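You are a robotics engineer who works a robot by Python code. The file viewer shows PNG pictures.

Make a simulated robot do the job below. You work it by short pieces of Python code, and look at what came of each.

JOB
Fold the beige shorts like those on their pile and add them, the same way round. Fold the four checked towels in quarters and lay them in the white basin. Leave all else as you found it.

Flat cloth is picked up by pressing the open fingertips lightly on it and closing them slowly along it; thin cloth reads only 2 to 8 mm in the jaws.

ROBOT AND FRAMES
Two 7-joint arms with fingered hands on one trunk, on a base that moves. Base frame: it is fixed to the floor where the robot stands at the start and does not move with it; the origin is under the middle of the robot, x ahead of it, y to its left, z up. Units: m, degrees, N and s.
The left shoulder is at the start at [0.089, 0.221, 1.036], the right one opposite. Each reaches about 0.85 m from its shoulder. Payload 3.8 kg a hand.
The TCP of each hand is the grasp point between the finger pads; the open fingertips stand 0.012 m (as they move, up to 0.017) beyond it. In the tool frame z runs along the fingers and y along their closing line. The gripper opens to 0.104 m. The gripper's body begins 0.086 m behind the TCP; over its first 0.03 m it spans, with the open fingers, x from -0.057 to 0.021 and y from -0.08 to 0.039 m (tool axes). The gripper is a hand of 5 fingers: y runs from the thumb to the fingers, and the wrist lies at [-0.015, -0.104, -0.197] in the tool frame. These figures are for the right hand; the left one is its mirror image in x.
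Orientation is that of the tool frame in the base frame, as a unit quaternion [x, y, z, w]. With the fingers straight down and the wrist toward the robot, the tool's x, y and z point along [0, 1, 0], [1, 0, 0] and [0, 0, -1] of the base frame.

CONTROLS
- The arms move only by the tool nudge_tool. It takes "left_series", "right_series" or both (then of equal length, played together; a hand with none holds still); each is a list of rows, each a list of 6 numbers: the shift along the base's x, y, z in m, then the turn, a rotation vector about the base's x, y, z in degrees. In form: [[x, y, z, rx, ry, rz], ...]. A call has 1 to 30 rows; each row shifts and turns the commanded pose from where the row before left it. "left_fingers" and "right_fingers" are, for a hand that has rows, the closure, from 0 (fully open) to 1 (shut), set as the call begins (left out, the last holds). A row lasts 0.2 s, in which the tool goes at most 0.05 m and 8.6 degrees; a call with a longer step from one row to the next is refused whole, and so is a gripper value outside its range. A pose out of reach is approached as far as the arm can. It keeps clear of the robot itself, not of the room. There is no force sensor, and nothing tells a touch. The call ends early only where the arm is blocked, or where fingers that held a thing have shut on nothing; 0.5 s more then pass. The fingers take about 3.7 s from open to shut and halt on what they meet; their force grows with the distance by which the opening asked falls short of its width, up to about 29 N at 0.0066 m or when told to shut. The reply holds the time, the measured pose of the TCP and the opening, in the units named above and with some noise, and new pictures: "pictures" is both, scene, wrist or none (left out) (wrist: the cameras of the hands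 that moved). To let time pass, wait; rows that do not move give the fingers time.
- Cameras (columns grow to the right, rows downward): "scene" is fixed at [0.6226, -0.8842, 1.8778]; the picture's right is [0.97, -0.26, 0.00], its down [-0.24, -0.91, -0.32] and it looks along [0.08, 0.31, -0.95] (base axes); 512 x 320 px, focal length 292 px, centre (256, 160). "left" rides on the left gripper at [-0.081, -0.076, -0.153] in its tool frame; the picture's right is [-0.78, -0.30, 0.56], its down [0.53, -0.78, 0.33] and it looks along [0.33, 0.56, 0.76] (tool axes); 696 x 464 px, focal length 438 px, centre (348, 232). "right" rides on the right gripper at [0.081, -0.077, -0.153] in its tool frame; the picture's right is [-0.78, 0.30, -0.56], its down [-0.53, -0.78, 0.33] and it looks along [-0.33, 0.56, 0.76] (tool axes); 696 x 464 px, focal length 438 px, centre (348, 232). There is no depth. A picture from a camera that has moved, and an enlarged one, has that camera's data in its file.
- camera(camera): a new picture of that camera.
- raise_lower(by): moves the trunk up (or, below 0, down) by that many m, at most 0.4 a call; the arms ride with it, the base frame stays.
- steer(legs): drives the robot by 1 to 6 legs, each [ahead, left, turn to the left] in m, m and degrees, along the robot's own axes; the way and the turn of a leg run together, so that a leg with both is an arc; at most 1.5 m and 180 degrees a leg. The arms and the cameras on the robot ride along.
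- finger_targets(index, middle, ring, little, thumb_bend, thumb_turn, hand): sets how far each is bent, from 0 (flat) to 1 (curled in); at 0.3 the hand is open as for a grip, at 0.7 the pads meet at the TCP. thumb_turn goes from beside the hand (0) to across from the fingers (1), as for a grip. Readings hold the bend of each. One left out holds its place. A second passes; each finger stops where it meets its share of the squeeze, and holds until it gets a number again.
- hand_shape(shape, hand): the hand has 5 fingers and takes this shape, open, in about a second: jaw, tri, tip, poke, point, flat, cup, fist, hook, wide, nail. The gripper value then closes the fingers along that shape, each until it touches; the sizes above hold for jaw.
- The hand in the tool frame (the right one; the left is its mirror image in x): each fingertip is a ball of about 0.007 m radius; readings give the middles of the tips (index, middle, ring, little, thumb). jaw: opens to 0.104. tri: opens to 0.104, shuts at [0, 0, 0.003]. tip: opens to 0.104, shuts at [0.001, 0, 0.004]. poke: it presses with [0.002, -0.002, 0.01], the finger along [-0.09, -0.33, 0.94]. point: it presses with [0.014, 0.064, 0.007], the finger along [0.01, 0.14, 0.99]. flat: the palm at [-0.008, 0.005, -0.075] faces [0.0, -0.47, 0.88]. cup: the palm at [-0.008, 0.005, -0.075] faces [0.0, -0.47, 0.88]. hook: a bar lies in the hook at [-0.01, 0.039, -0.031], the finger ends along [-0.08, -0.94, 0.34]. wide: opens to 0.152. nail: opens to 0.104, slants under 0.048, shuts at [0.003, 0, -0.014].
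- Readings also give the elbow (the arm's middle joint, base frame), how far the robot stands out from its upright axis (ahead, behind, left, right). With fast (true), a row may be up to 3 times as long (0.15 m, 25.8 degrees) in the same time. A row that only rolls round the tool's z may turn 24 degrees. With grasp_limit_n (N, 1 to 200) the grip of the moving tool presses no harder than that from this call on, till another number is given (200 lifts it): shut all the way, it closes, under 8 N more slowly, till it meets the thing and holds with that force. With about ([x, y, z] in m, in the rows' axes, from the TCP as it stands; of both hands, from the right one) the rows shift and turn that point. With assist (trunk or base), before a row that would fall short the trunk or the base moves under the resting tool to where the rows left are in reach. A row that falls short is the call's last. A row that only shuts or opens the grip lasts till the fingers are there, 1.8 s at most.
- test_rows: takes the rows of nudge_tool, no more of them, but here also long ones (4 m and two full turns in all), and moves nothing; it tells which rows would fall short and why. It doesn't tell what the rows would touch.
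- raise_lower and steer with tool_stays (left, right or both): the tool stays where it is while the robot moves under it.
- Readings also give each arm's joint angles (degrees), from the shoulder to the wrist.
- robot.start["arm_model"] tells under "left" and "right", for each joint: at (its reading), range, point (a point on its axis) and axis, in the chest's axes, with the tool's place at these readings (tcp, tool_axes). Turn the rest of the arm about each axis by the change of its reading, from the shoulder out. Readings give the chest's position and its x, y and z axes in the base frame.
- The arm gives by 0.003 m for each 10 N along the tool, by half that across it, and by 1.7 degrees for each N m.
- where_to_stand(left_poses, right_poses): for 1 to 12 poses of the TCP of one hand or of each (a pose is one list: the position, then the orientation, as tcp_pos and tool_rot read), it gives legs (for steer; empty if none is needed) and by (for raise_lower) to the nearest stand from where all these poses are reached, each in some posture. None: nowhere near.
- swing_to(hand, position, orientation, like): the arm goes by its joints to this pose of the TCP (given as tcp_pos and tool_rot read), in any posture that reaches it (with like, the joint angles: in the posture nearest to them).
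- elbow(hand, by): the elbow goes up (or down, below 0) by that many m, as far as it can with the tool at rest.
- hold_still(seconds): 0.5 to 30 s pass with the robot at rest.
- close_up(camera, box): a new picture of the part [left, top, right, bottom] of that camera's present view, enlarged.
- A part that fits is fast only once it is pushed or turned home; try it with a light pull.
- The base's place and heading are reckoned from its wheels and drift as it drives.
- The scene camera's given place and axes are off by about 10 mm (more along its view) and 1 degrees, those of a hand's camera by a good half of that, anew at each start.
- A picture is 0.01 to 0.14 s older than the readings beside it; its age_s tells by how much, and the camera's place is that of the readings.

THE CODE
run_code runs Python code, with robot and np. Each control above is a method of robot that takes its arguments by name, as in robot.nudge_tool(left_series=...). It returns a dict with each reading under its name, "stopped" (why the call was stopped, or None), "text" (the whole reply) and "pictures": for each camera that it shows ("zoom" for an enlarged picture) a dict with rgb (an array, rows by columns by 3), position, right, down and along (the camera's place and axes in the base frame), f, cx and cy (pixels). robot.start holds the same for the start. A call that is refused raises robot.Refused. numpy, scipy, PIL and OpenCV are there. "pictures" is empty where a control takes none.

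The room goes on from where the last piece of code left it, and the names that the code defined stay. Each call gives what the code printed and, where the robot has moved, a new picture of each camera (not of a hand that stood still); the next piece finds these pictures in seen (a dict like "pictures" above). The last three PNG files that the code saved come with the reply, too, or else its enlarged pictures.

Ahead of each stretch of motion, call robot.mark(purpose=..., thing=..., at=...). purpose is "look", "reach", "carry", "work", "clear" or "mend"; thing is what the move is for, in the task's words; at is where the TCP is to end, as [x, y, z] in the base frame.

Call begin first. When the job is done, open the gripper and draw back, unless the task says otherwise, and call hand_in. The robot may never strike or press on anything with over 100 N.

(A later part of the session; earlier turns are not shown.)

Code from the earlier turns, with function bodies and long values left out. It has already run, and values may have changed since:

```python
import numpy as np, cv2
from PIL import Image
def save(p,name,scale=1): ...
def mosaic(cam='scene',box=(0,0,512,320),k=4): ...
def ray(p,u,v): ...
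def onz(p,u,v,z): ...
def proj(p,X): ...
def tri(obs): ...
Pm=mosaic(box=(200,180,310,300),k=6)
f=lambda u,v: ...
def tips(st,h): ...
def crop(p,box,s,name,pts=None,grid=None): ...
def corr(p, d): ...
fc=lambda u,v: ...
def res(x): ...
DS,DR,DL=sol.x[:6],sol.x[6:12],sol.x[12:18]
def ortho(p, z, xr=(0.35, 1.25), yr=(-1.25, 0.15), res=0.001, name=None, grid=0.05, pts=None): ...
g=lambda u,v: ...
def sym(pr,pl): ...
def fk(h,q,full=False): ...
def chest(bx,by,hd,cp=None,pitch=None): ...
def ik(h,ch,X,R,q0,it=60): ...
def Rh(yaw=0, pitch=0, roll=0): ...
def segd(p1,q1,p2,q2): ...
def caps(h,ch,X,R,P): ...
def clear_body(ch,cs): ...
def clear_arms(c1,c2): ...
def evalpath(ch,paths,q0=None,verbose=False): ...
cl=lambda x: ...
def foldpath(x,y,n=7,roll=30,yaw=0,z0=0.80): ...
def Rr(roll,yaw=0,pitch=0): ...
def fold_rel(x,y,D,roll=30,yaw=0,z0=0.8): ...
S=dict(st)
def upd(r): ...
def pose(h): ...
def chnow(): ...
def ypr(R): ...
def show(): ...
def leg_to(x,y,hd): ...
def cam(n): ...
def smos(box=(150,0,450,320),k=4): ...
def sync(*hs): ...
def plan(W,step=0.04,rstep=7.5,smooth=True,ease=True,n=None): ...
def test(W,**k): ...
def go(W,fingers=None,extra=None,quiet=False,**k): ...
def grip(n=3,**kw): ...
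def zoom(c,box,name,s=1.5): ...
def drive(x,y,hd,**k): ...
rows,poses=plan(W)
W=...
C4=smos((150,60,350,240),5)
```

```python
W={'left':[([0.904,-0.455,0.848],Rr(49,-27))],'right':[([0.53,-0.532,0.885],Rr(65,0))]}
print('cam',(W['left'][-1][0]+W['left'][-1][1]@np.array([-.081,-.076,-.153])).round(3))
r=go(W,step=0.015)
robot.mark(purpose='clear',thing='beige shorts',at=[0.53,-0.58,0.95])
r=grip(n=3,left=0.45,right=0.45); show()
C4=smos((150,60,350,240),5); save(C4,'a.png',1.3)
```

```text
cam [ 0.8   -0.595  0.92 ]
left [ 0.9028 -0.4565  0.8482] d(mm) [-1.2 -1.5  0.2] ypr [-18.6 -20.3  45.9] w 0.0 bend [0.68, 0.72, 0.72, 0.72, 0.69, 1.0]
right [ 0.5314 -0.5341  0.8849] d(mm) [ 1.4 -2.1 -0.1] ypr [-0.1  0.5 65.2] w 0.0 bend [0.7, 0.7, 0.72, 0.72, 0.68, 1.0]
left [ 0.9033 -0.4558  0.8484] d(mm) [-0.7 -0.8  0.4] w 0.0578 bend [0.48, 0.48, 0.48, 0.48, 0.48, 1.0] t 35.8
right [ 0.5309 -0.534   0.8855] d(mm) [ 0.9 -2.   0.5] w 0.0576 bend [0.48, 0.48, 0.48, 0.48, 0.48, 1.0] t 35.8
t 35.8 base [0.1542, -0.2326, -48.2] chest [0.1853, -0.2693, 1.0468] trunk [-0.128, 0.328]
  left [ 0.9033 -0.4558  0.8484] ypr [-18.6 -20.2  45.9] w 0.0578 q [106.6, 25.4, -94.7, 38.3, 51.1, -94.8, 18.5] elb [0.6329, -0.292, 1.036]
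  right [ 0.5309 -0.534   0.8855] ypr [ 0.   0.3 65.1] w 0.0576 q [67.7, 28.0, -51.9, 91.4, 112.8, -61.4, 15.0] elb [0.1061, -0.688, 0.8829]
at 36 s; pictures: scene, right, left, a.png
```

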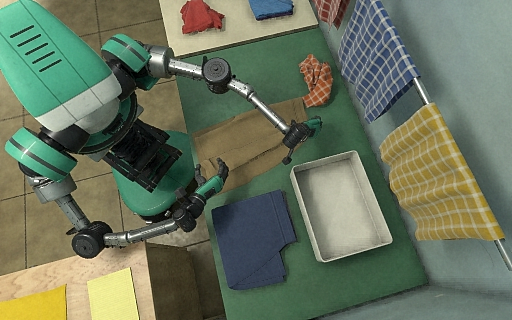

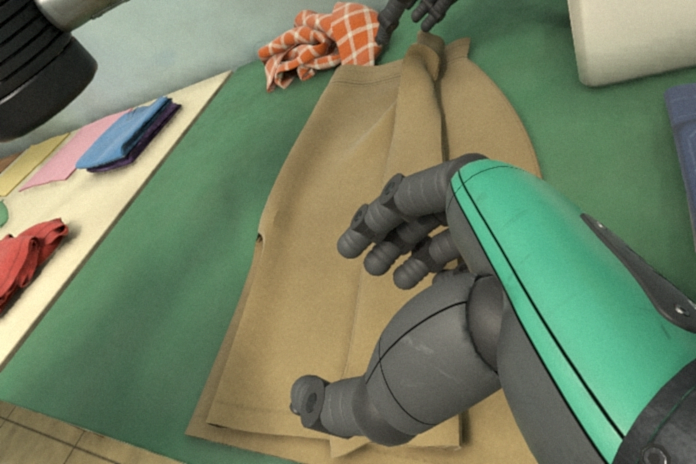

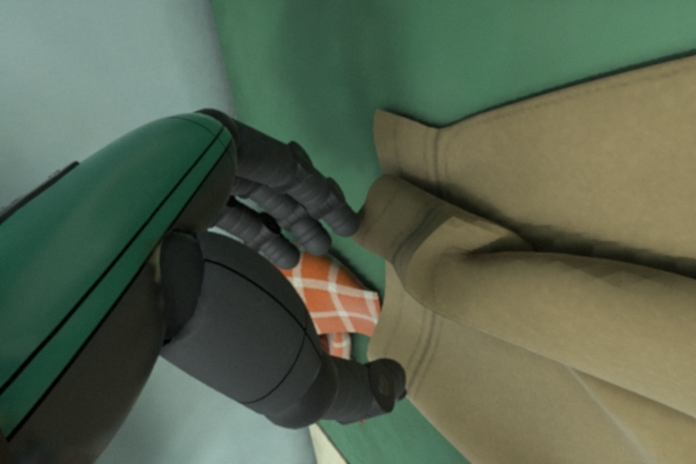

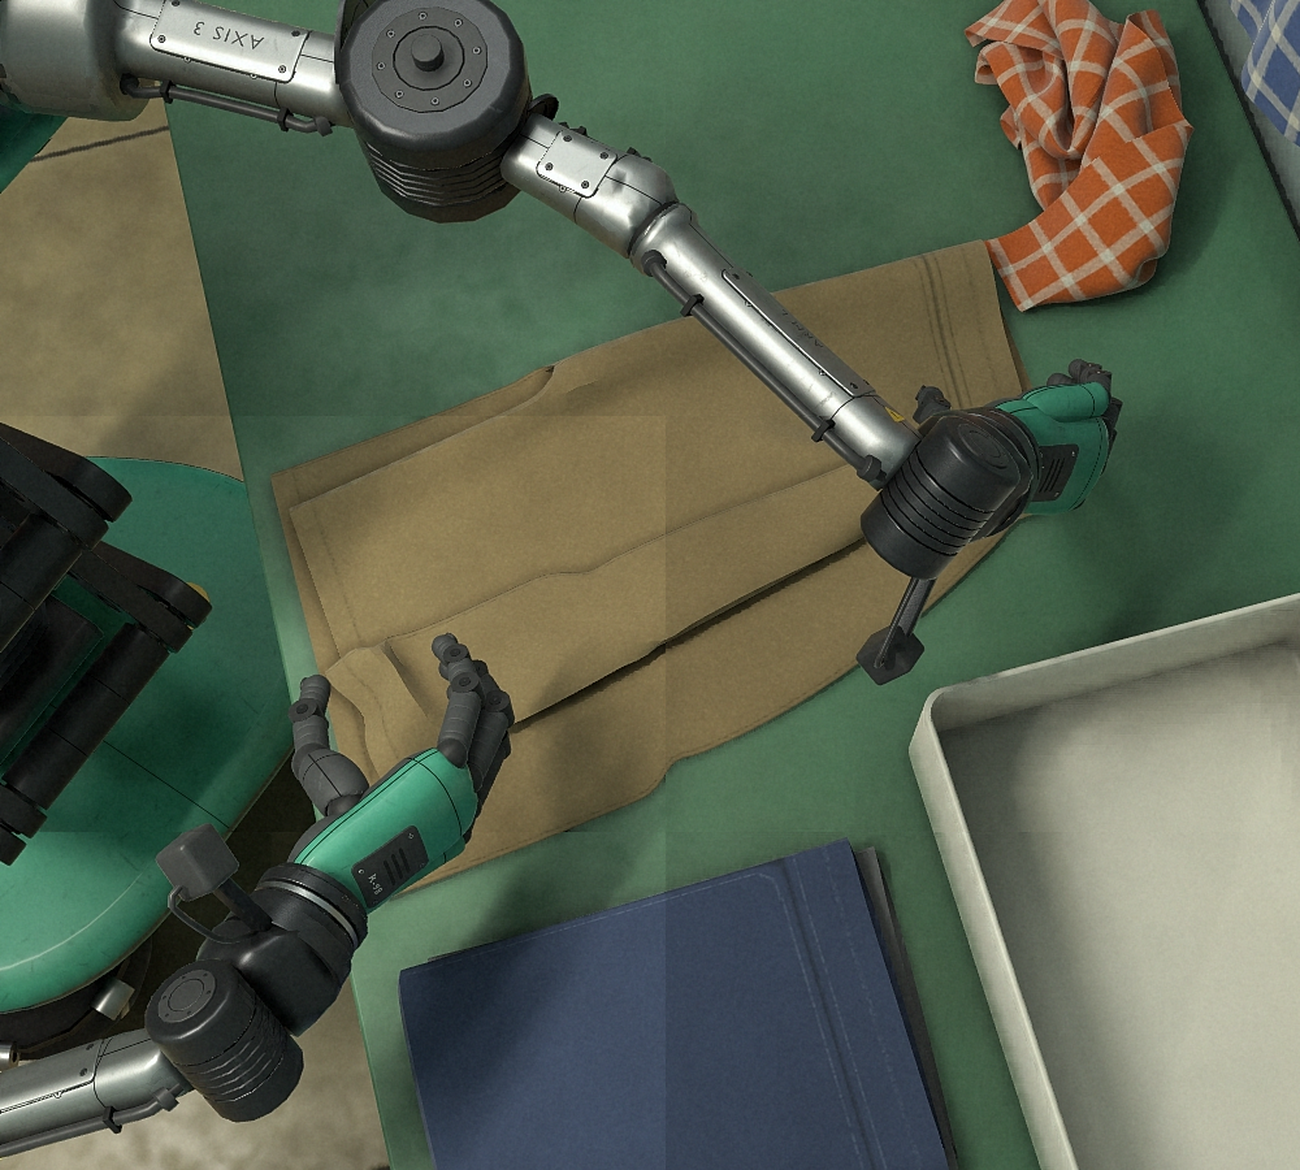

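```python
ortho(C4,0.79,(0.42,1.02),(-0.72,-0.2),0.0007,name='b.png');
R4=cam('right');L4=cam('left')
a=ortho(R4,0.79,(0.42,1.02),(-0.72,-0.2),0.0008);b=ortho(L4,0.79,(0.42,1.02),(-0.72,-0.2),0.0008)
Image.fromarray(np.hstack([a,b])).save('a.png')
zoom('right',[180,330,500,464],'c.png',2);
```

```text
at 36 s; pictures: b.png, a.png, c.png
```

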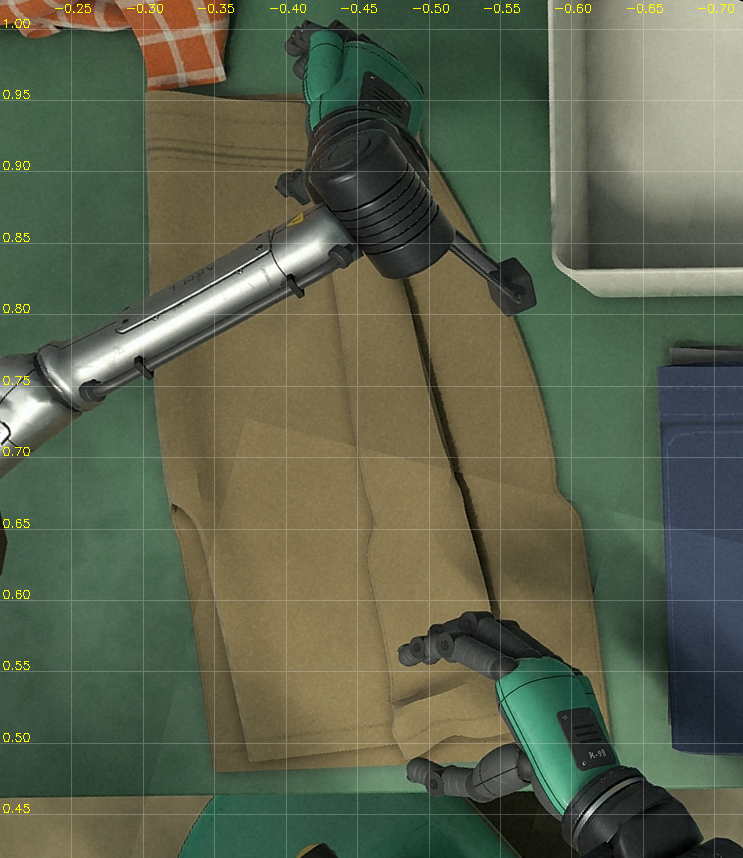

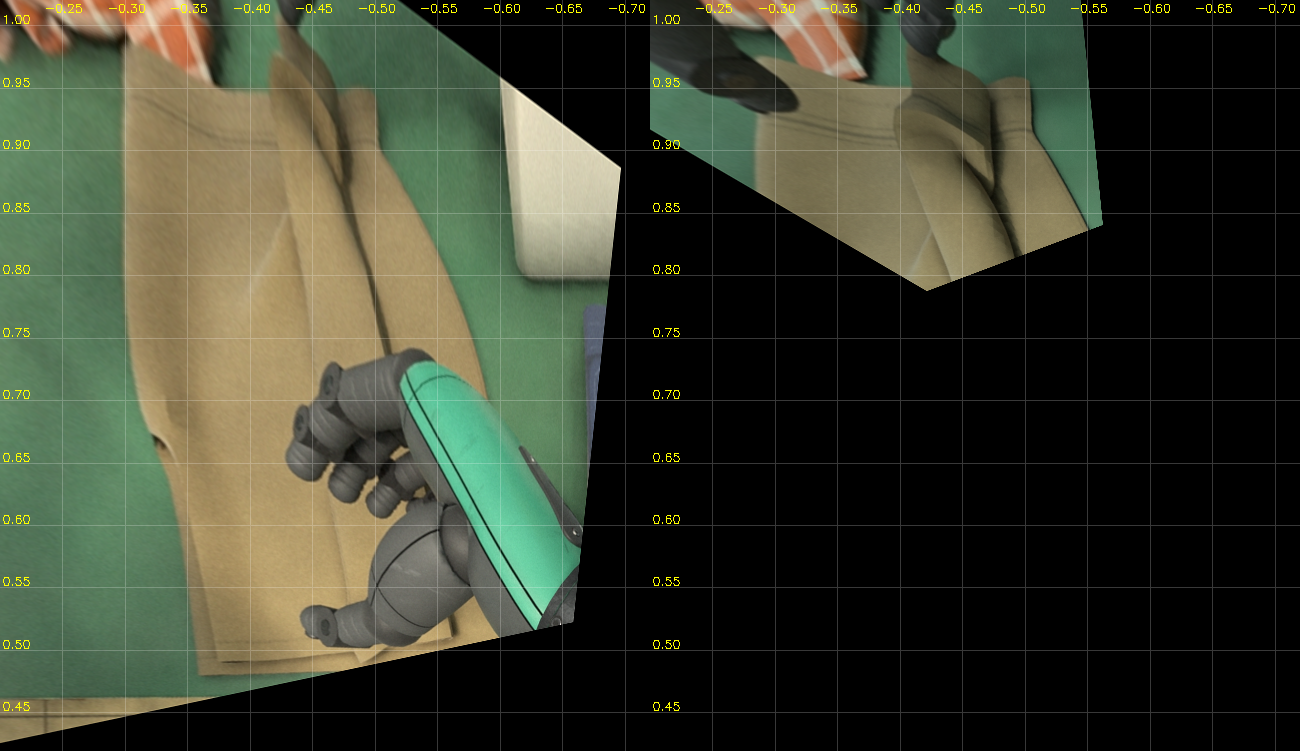

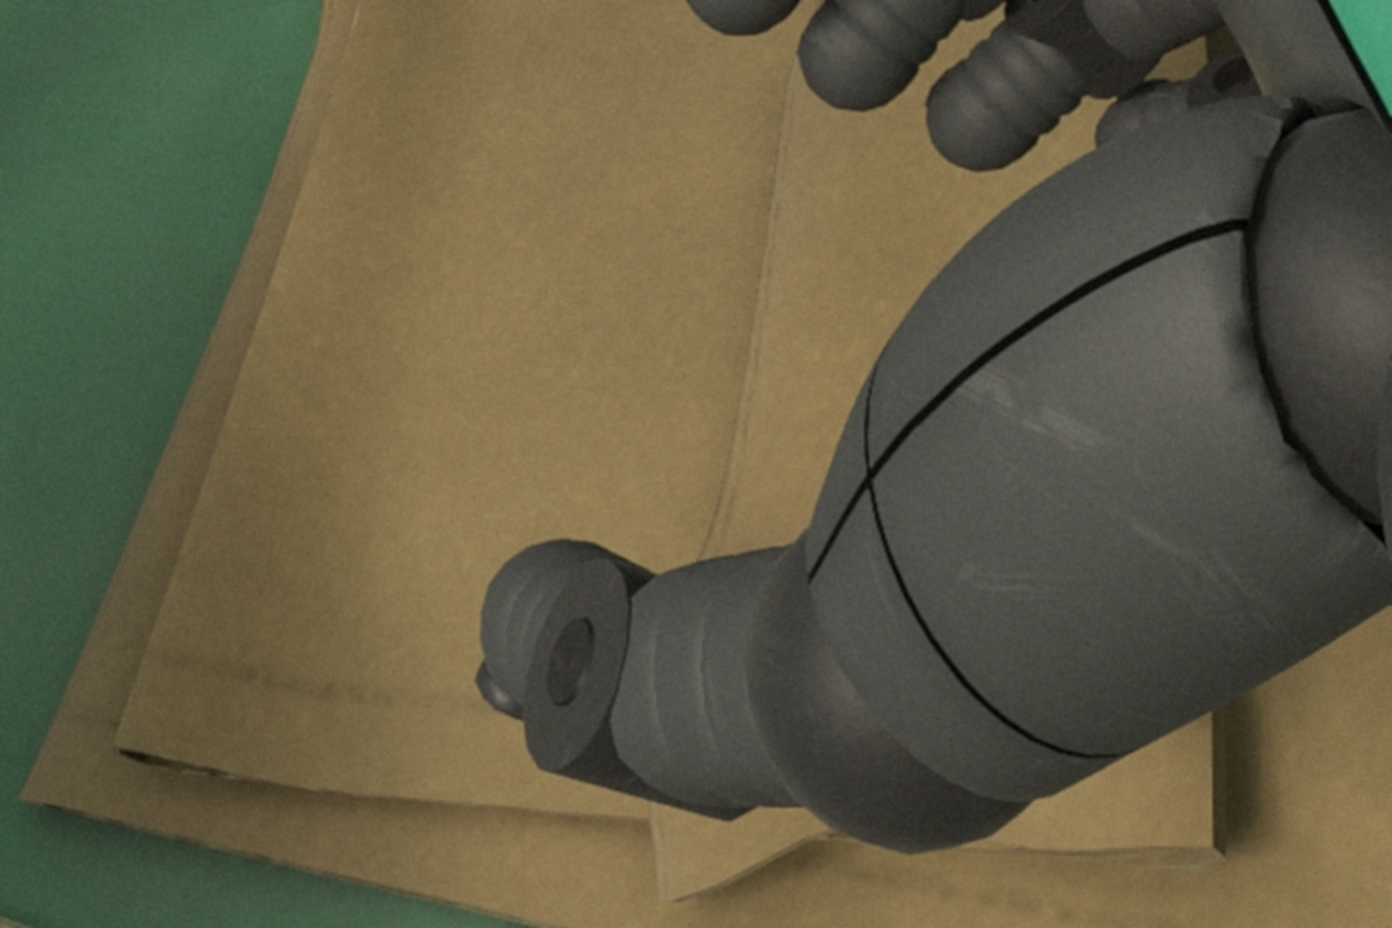

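```python
W={'left':[([0.87,-0.44,0.875],Rr(28,-12)),([0.825,-0.405,0.845],Rr(5,3)),([0.815,-0.40,0.815],Rh(6,0.7))],
   'right':[([0.55,-0.49,0.89],Rr(35,3)),([0.567,-0.43,0.845],Rr(6,6)),([0.57,-0.425,0.81],Rh(6,0.7))]}
test(W)
robot.mark(purpose='mend',thing='beige shorts',at=[0.57,-0.425,0.796])
r=go(W,fingers={'left':0.05,'right':0.05}); 
r=go({'left':[([0.815,-0.40,0.798],None)],'right':[([0.57,-0.425,0.792],None)]},step=0.01); show()
C4=smos((150,60,350,240),5); save(C4,'a.png',1.3)
```

```text
rows 10 | every row is in reach
{'err': 0.0, 'body': 0.129, 'arms': 0.091, 'elb': 43.818, 'zmin': 0.871, 'lim': 16.533}
left [ 0.8133 -0.4013  0.8154] d(mm) [-1.7 -1.3  0.4] ypr [ 5.9  0.8 -0. ] w 0.0965 bend [0.33, 0.32, 0.32, 0.34, 0.34, 0.98]
right [ 0.571  -0.4268  0.8107] d(mm) [ 1.  -1.8  0.7] ypr [6.2 0.9 0. ] w 0.0943 bend [0.33, 0.32, 0.32, 0.35, 0.35, 0.98]
left [ 0.8139 -0.401   0.7994] d(mm) [-1.1 -1.   1.4] ypr [ 5.8  0.8 -0. ] w 0.0965 bend [0.33, 0.32, 0.32, 0.34, 0.34, 0.98]
right [ 0.571  -0.4266  0.7928] d(mm) [ 1.  -1.6  0.8] ypr [6.2 1.  0.1] w 0.0943 bend [0.33, 0.32, 0.32, 0.35, 0.35, 0.98]
t 39.2 base [0.1542, -0.2326, -48.2] chest [0.1851, -0.2692, 1.0465] trunk [-0.128, 0.328]
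  left [ 0.8139 -0.401   0.7994] ypr [ 5.8  0.8 -0. ] w 0.0965 q [97.2, 69.6, -86.3, 108.0, 47.9, -88.8, 94.1] elb [0.6581, -0.0721, 1.0172]
  right [ 0.571  -0.4266  0.7928] ypr [6.2 1.  0.1] w 0.0943 q [91.9, 9.7, -86.0, 105.6, 51.3, -66.7, 44.5] elb [0.219, -0.671, 0.966]
at 39 s; pictures: scene, right, left, a.png
```

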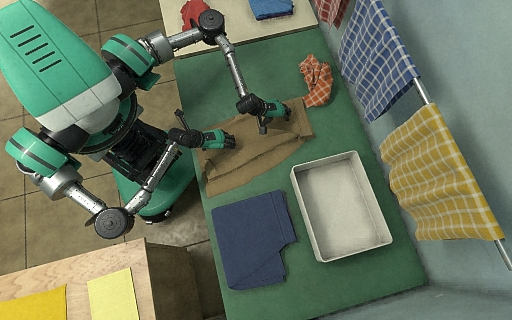

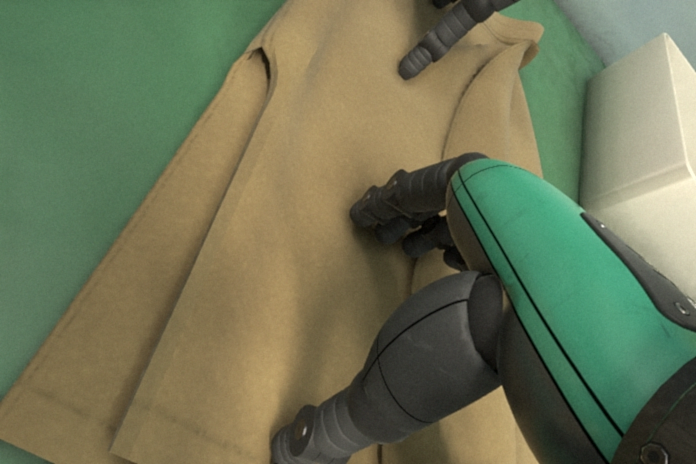

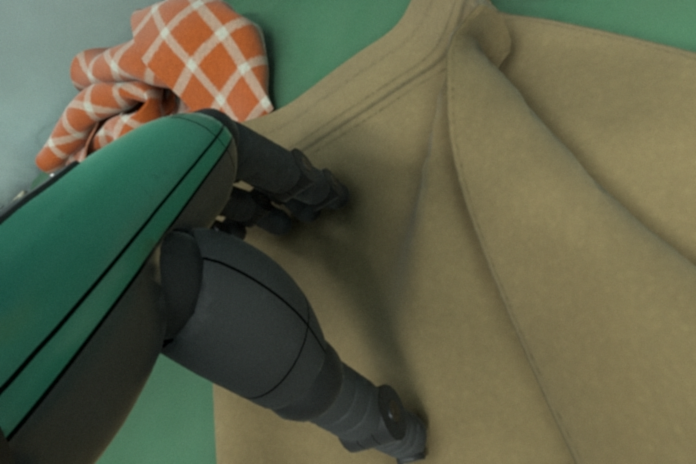

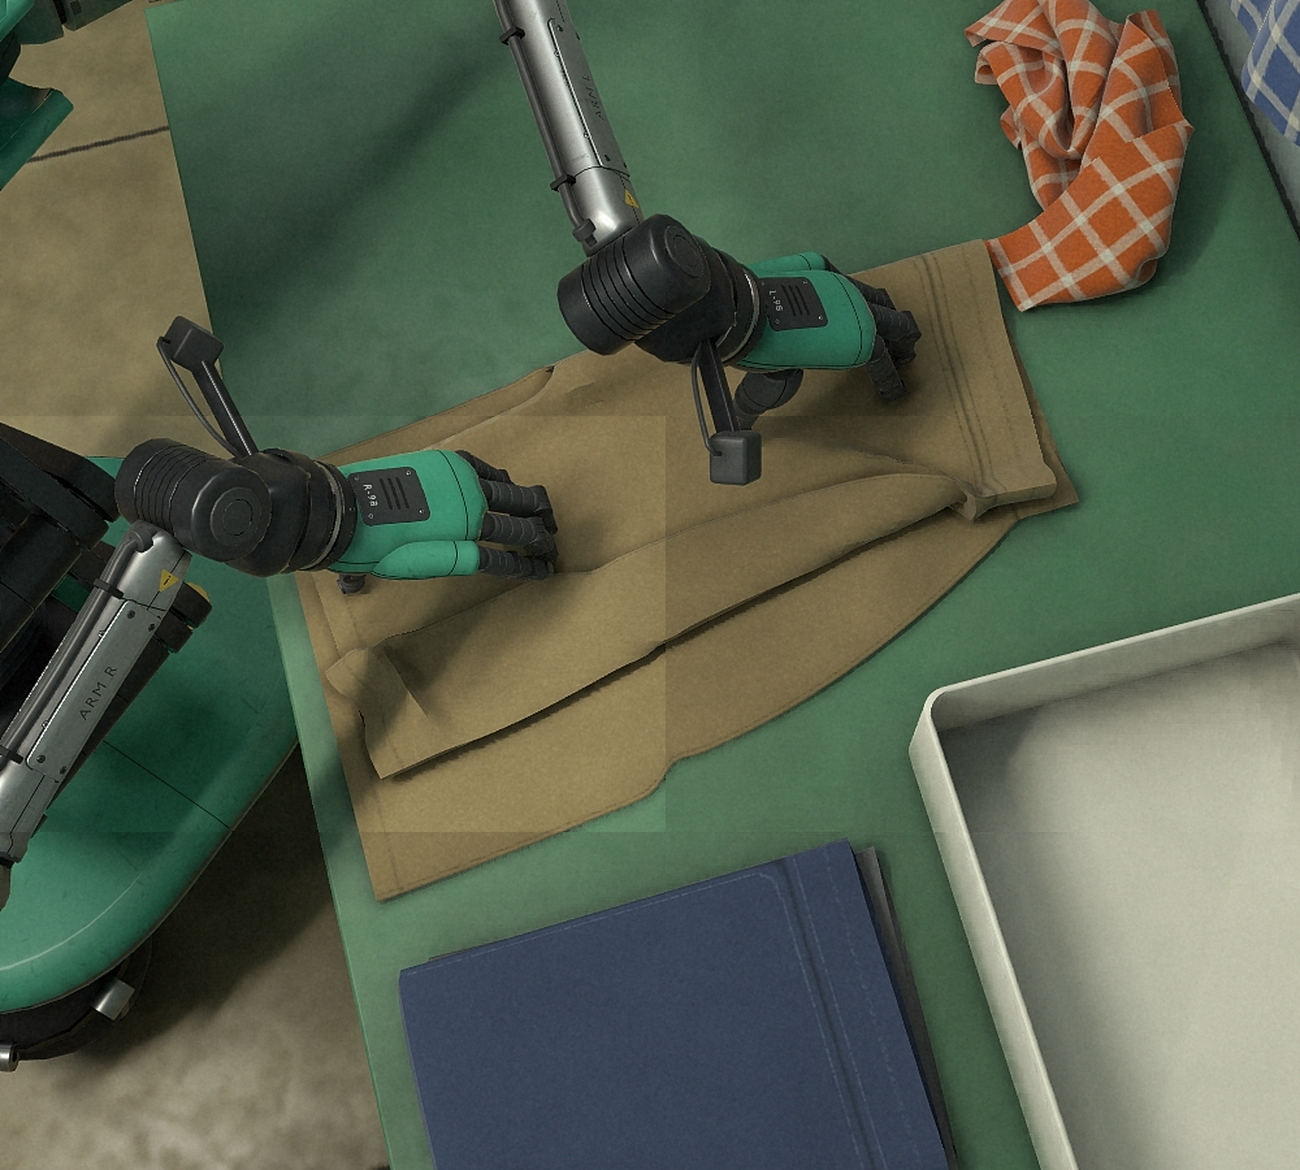

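```python
robot.mark(purpose='mend',thing='beige shorts',at=[0.58,-0.605,0.796])
r=go({'left':[([0.815,-0.408,0.802],None),([0.818,-0.485,0.802],None)],'right':[([0.57,-0.433,0.7935],None),([0.572,-0.52,0.7935],None)]},step=0.018)
C4=smos((150,60,350,240),5); save(C4,'a.png',1.3)
```

```text
left [ 0.8169 -0.4858  0.8029] d(mm) [-1.1 -0.8  0.9] ypr [5.9 0.7 0. ] w 0.0965 bend [0.33, 0.32, 0.32, 0.33, 0.34, 0.98]
right [ 0.5729 -0.5219  0.7938] d(mm) [ 0.9 -1.9  0.3] ypr [6.2 1.1 0.2] w 0.0946 bend [0.33, 0.32, 0.32, 0.35, 0.35, 0.98]
at 41 s; pictures: scene, right, left, a.png
```

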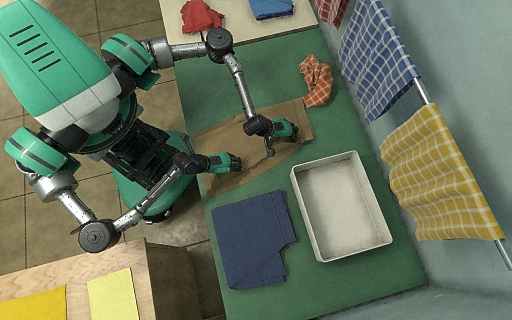

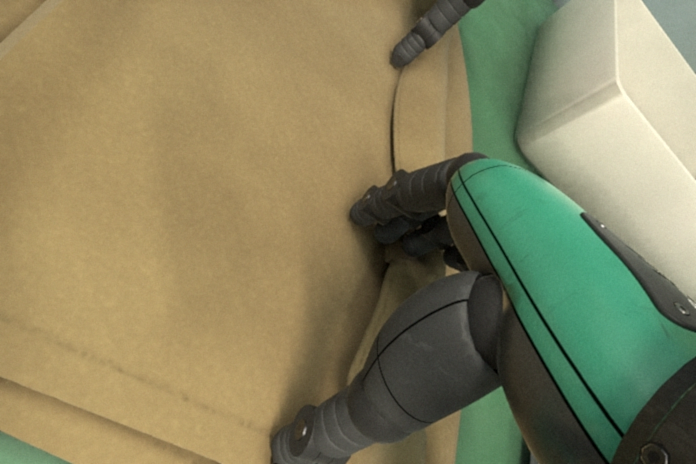

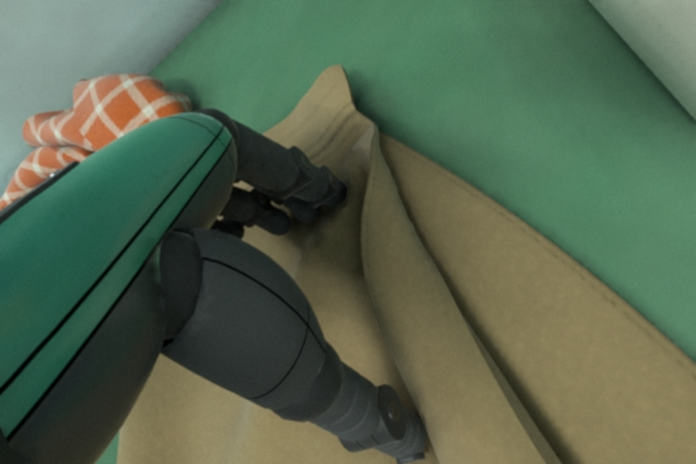

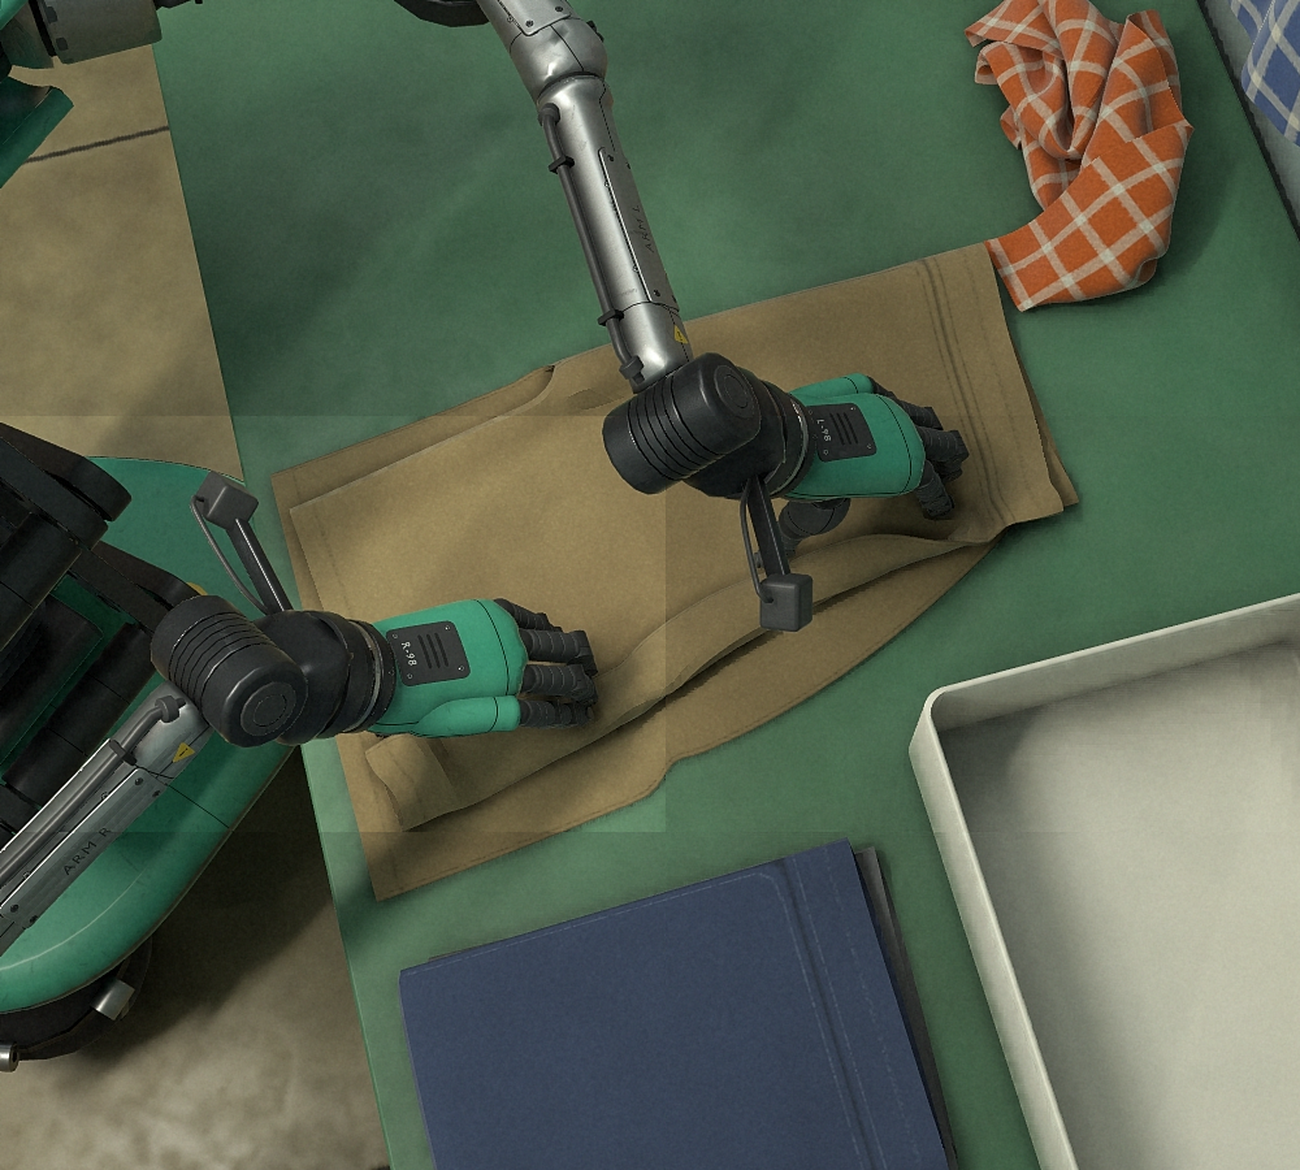

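```python
r=go({'left':[([0.81,-0.562,0.802],None),([0.803,-0.572,0.825],None),([0.79,-0.54,0.865],None)],'right':[([0.572,-0.612,0.7935],None),([0.572,-0.632,0.82],None),([0.575,-0.64,0.865],None)]},step=0.02)
C4=smos((150,60,350,240),5); save(C4,'a.png',1.3)
```

```text
left [ 0.7892 -0.5399  0.8661] d(mm) [-0.8  0.1  1.1] ypr [5.8 0.7 0. ] w 0.0965 bend [0.33, 0.32, 0.32, 0.33, 0.34, 0.98]
right [ 0.5755 -0.6411  0.8654] d(mm) [ 0.5 -1.1  0.4] ypr [6.1 0.9 0.2] w 0.0946 bend [0.33, 0.32, 0.32, 0.35, 0.35, 0.98]
at 44 s; pictures: scene, right, left, a.png
```

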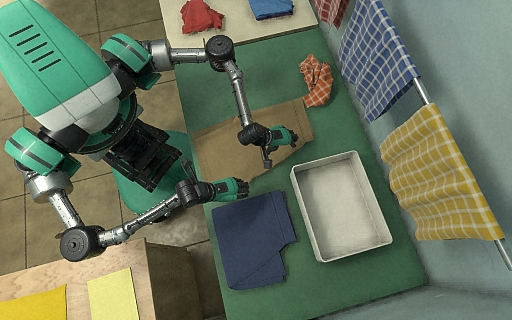

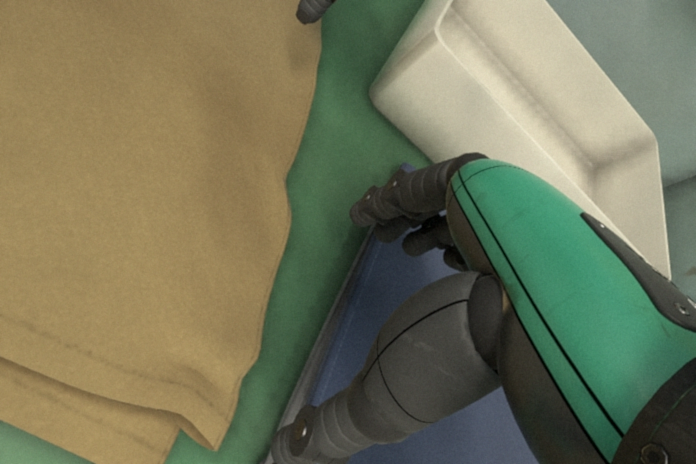

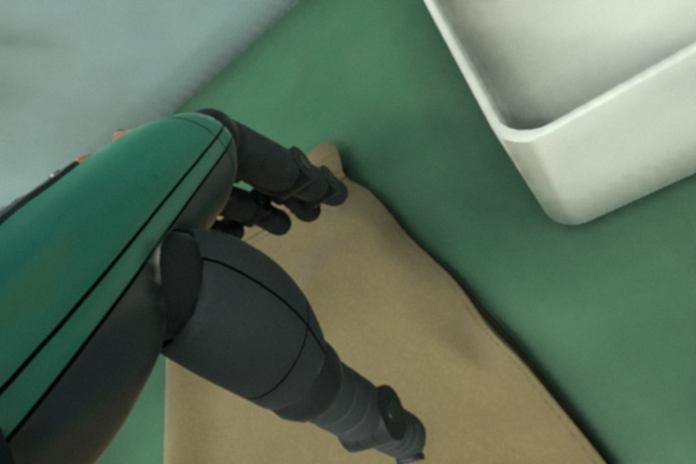

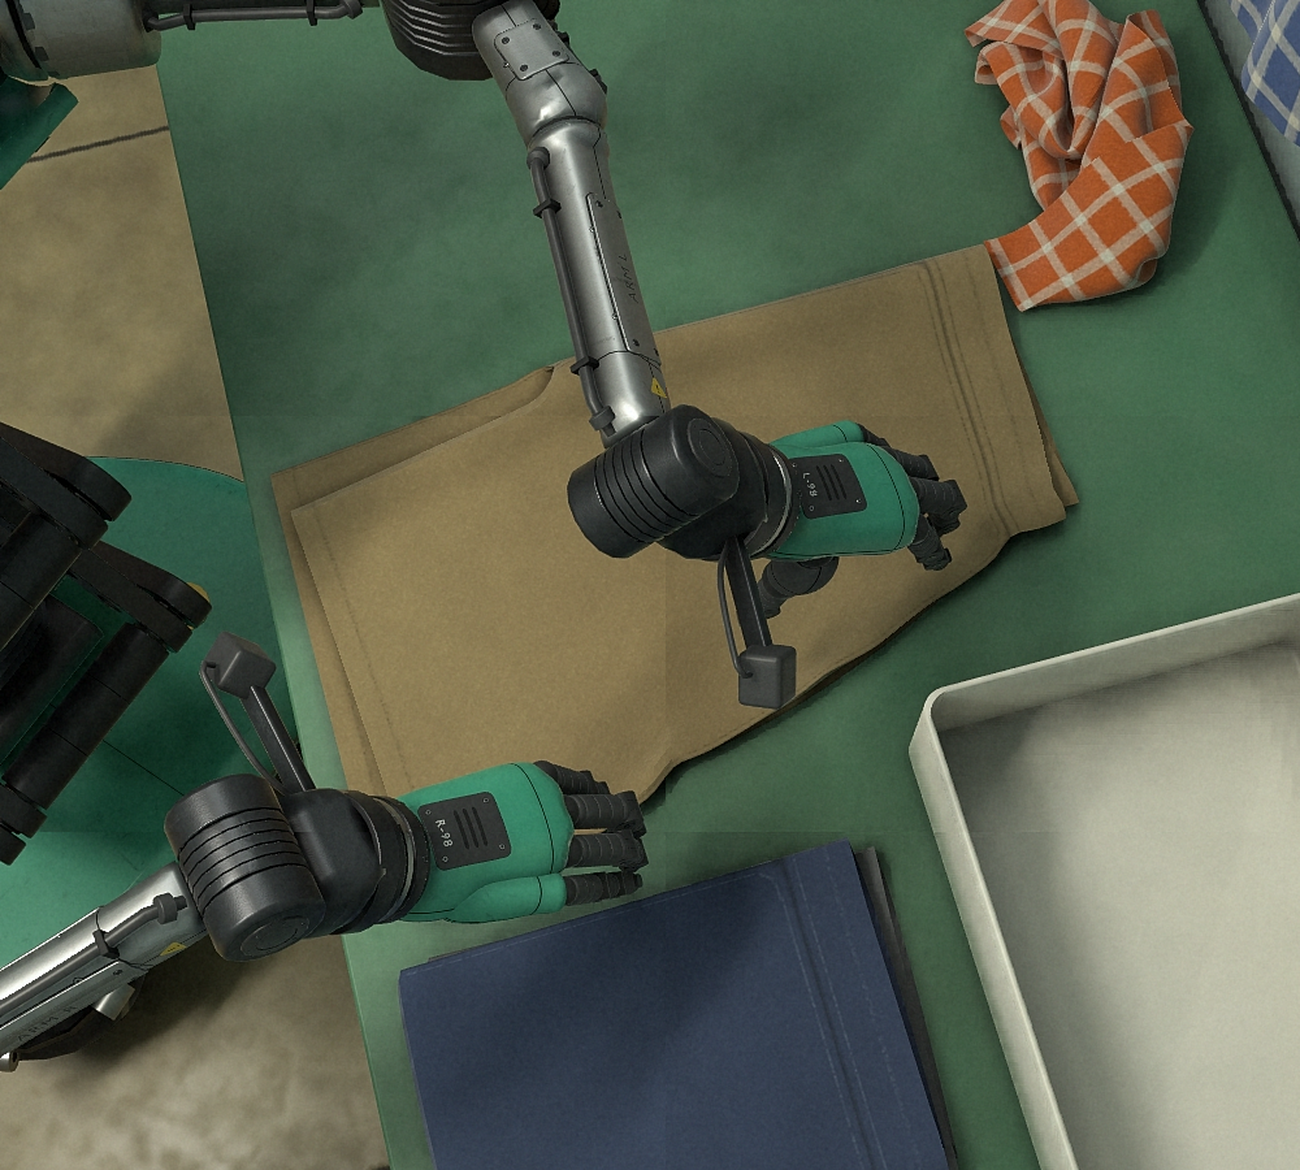

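```python
R5=cam('right');L5=cam('left')
OFF=np.array([0,-0.009,0])
def shift(p,d): q=dict(p); q['position']=np.array(p['position'])+d; return q
zr=zoom('right',[240,130,480,464],'a.png',1.8)
Pm2=corr(Pm,DS)
for nm,q in [('farleft',(772,87)),('nearleft',(111,283)),('nearright',(277,1037)),('waistR',(921,580)),('hem1',(825,912)),('hem2',(806,976))]:
    print(nm,[onz(Pm2,q[0]/1.6,q[1]/1.6,z).round(3) for z in (0.80,0.815)])
print(tri([(Pm2,772/1.6,87/1.6),(shift(R5,-OFF),409,164)]))
ortho(C4,0.787,(0.42,1.02),(-1.0,-0.25),0.0007,name='b.png');
def lay(x0=0.78,yl=-0.715,yr=-0.915):
    return {h:[(np.array([x0,y,1.10]),Rh(0,35)),(np.array([0.66,y,0.97]),Rh(0,42)),(np.array([0.51,y,0.84]),Rh(0,48)),(np.array([0.44,y,0.88]),Rh(0,45))] for h,y in (('left',yl),('right',yr))}
for hd in [-48,-40,-30,-20]:
  for bx in [0.15,0.19,0.23]:
    w=evalpath(chest(bx,-0.36,hd),lay()); print(hd,bx,{k:round(float(v),3) for k,v in w.items()})
```

```text
farleft [array([ 0.762, -0.662,  0.8  ]), array([ 0.76 , -0.665,  0.815])]
nearleft [array([ 0.497, -0.673,  0.8  ]), array([ 0.499, -0.676,  0.815])]
nearright [array([ 0.501, -0.946,  0.8  ]), array([ 0.502, -0.945,  0.815])]
waistR [array([ 0.764, -0.854,  0.8  ]), array([ 0.762, -0.855,  0.815])]
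hem1 [array([ 0.698, -0.955,  0.8  ]), array([ 0.697, -0.954,  0.815])]
hem2 [array([ 0.686, -0.973,  0.8  ]), array([ 0.685, -0.972,  0.815])]
(array([ 0.76286404, -0.66136641,  0.79739187]), array([0.0005, 0.0005]))
-48 0.15 {'err': 0.063, 'body': 0.145, 'arms': 9.0, 'elb': 20.189, 'zmin': 1.082, 'lim': 8.245}
-48 0.19 {'err': 0.016, 'body': 0.15, 'arms': 9.0, 'elb': 20.189, 'zmin': 1.094, 'lim': 5.291}
-48 0.23 {'err': 0.069, 'body': 0.064, 'arms': -0.006, 'elb': 40.876, 'zmin': 0.921, 'lim': 1.0}
-40 0.15 {'err': 0.017, 'body': 0.174, 'arms': 9.0, 'elb': 21.927, 'zmin': 1.092, 'lim': 11.893}
-40 0.19 {'err': 0.067, 'body': 0.074, 'arms': -0.006, 'elb': 41.032, 'zmin': 0.916, 'lim': 1.0}
-40 0.23 {'err': 0.107, 'body': 0.073, 'arms': -0.006, 'elb': 58.013, 'zmin': 0.93, 'lim': 1.0}
-30 0.15 {'err': 0.061, 'body': 0.094, 'arms': -0.006, 'elb': 44.827, 'zmin': 0.904, 'lim': 1.0}
-30 0.19 {'err': 0.109, 'body': 0.089, 'arms': -0.006, 'elb': 60.687, 'zmin': 0.917, 'lim': 1.0}
-30 0.23 {'err': 0.155, 'body': 0.07, 'arms': -0.006, 'elb': 70.805, 'zmin': 0.931, 'lim': 1.0}
-20 0.15 {'err': 0.054, 'body': 0.074, 'arms': -0.006, 'elb': 36.351, 'zmin': 0.867, 'lim': 1.0}
-20 0.19 {'err': 0.087, 'body': 0.082, 'arms': -0.006, 'elb': 47.869, 'zmin': 0.851, 'lim': 1.0}
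-20 0.23 {'err': 0.011, 'body': 0.069, 'arms': -0.006, 'elb': 55.564, 'zmin': 1.04, 'lim': 1.0}
at 44 s; pictures: a.png, b.png
```

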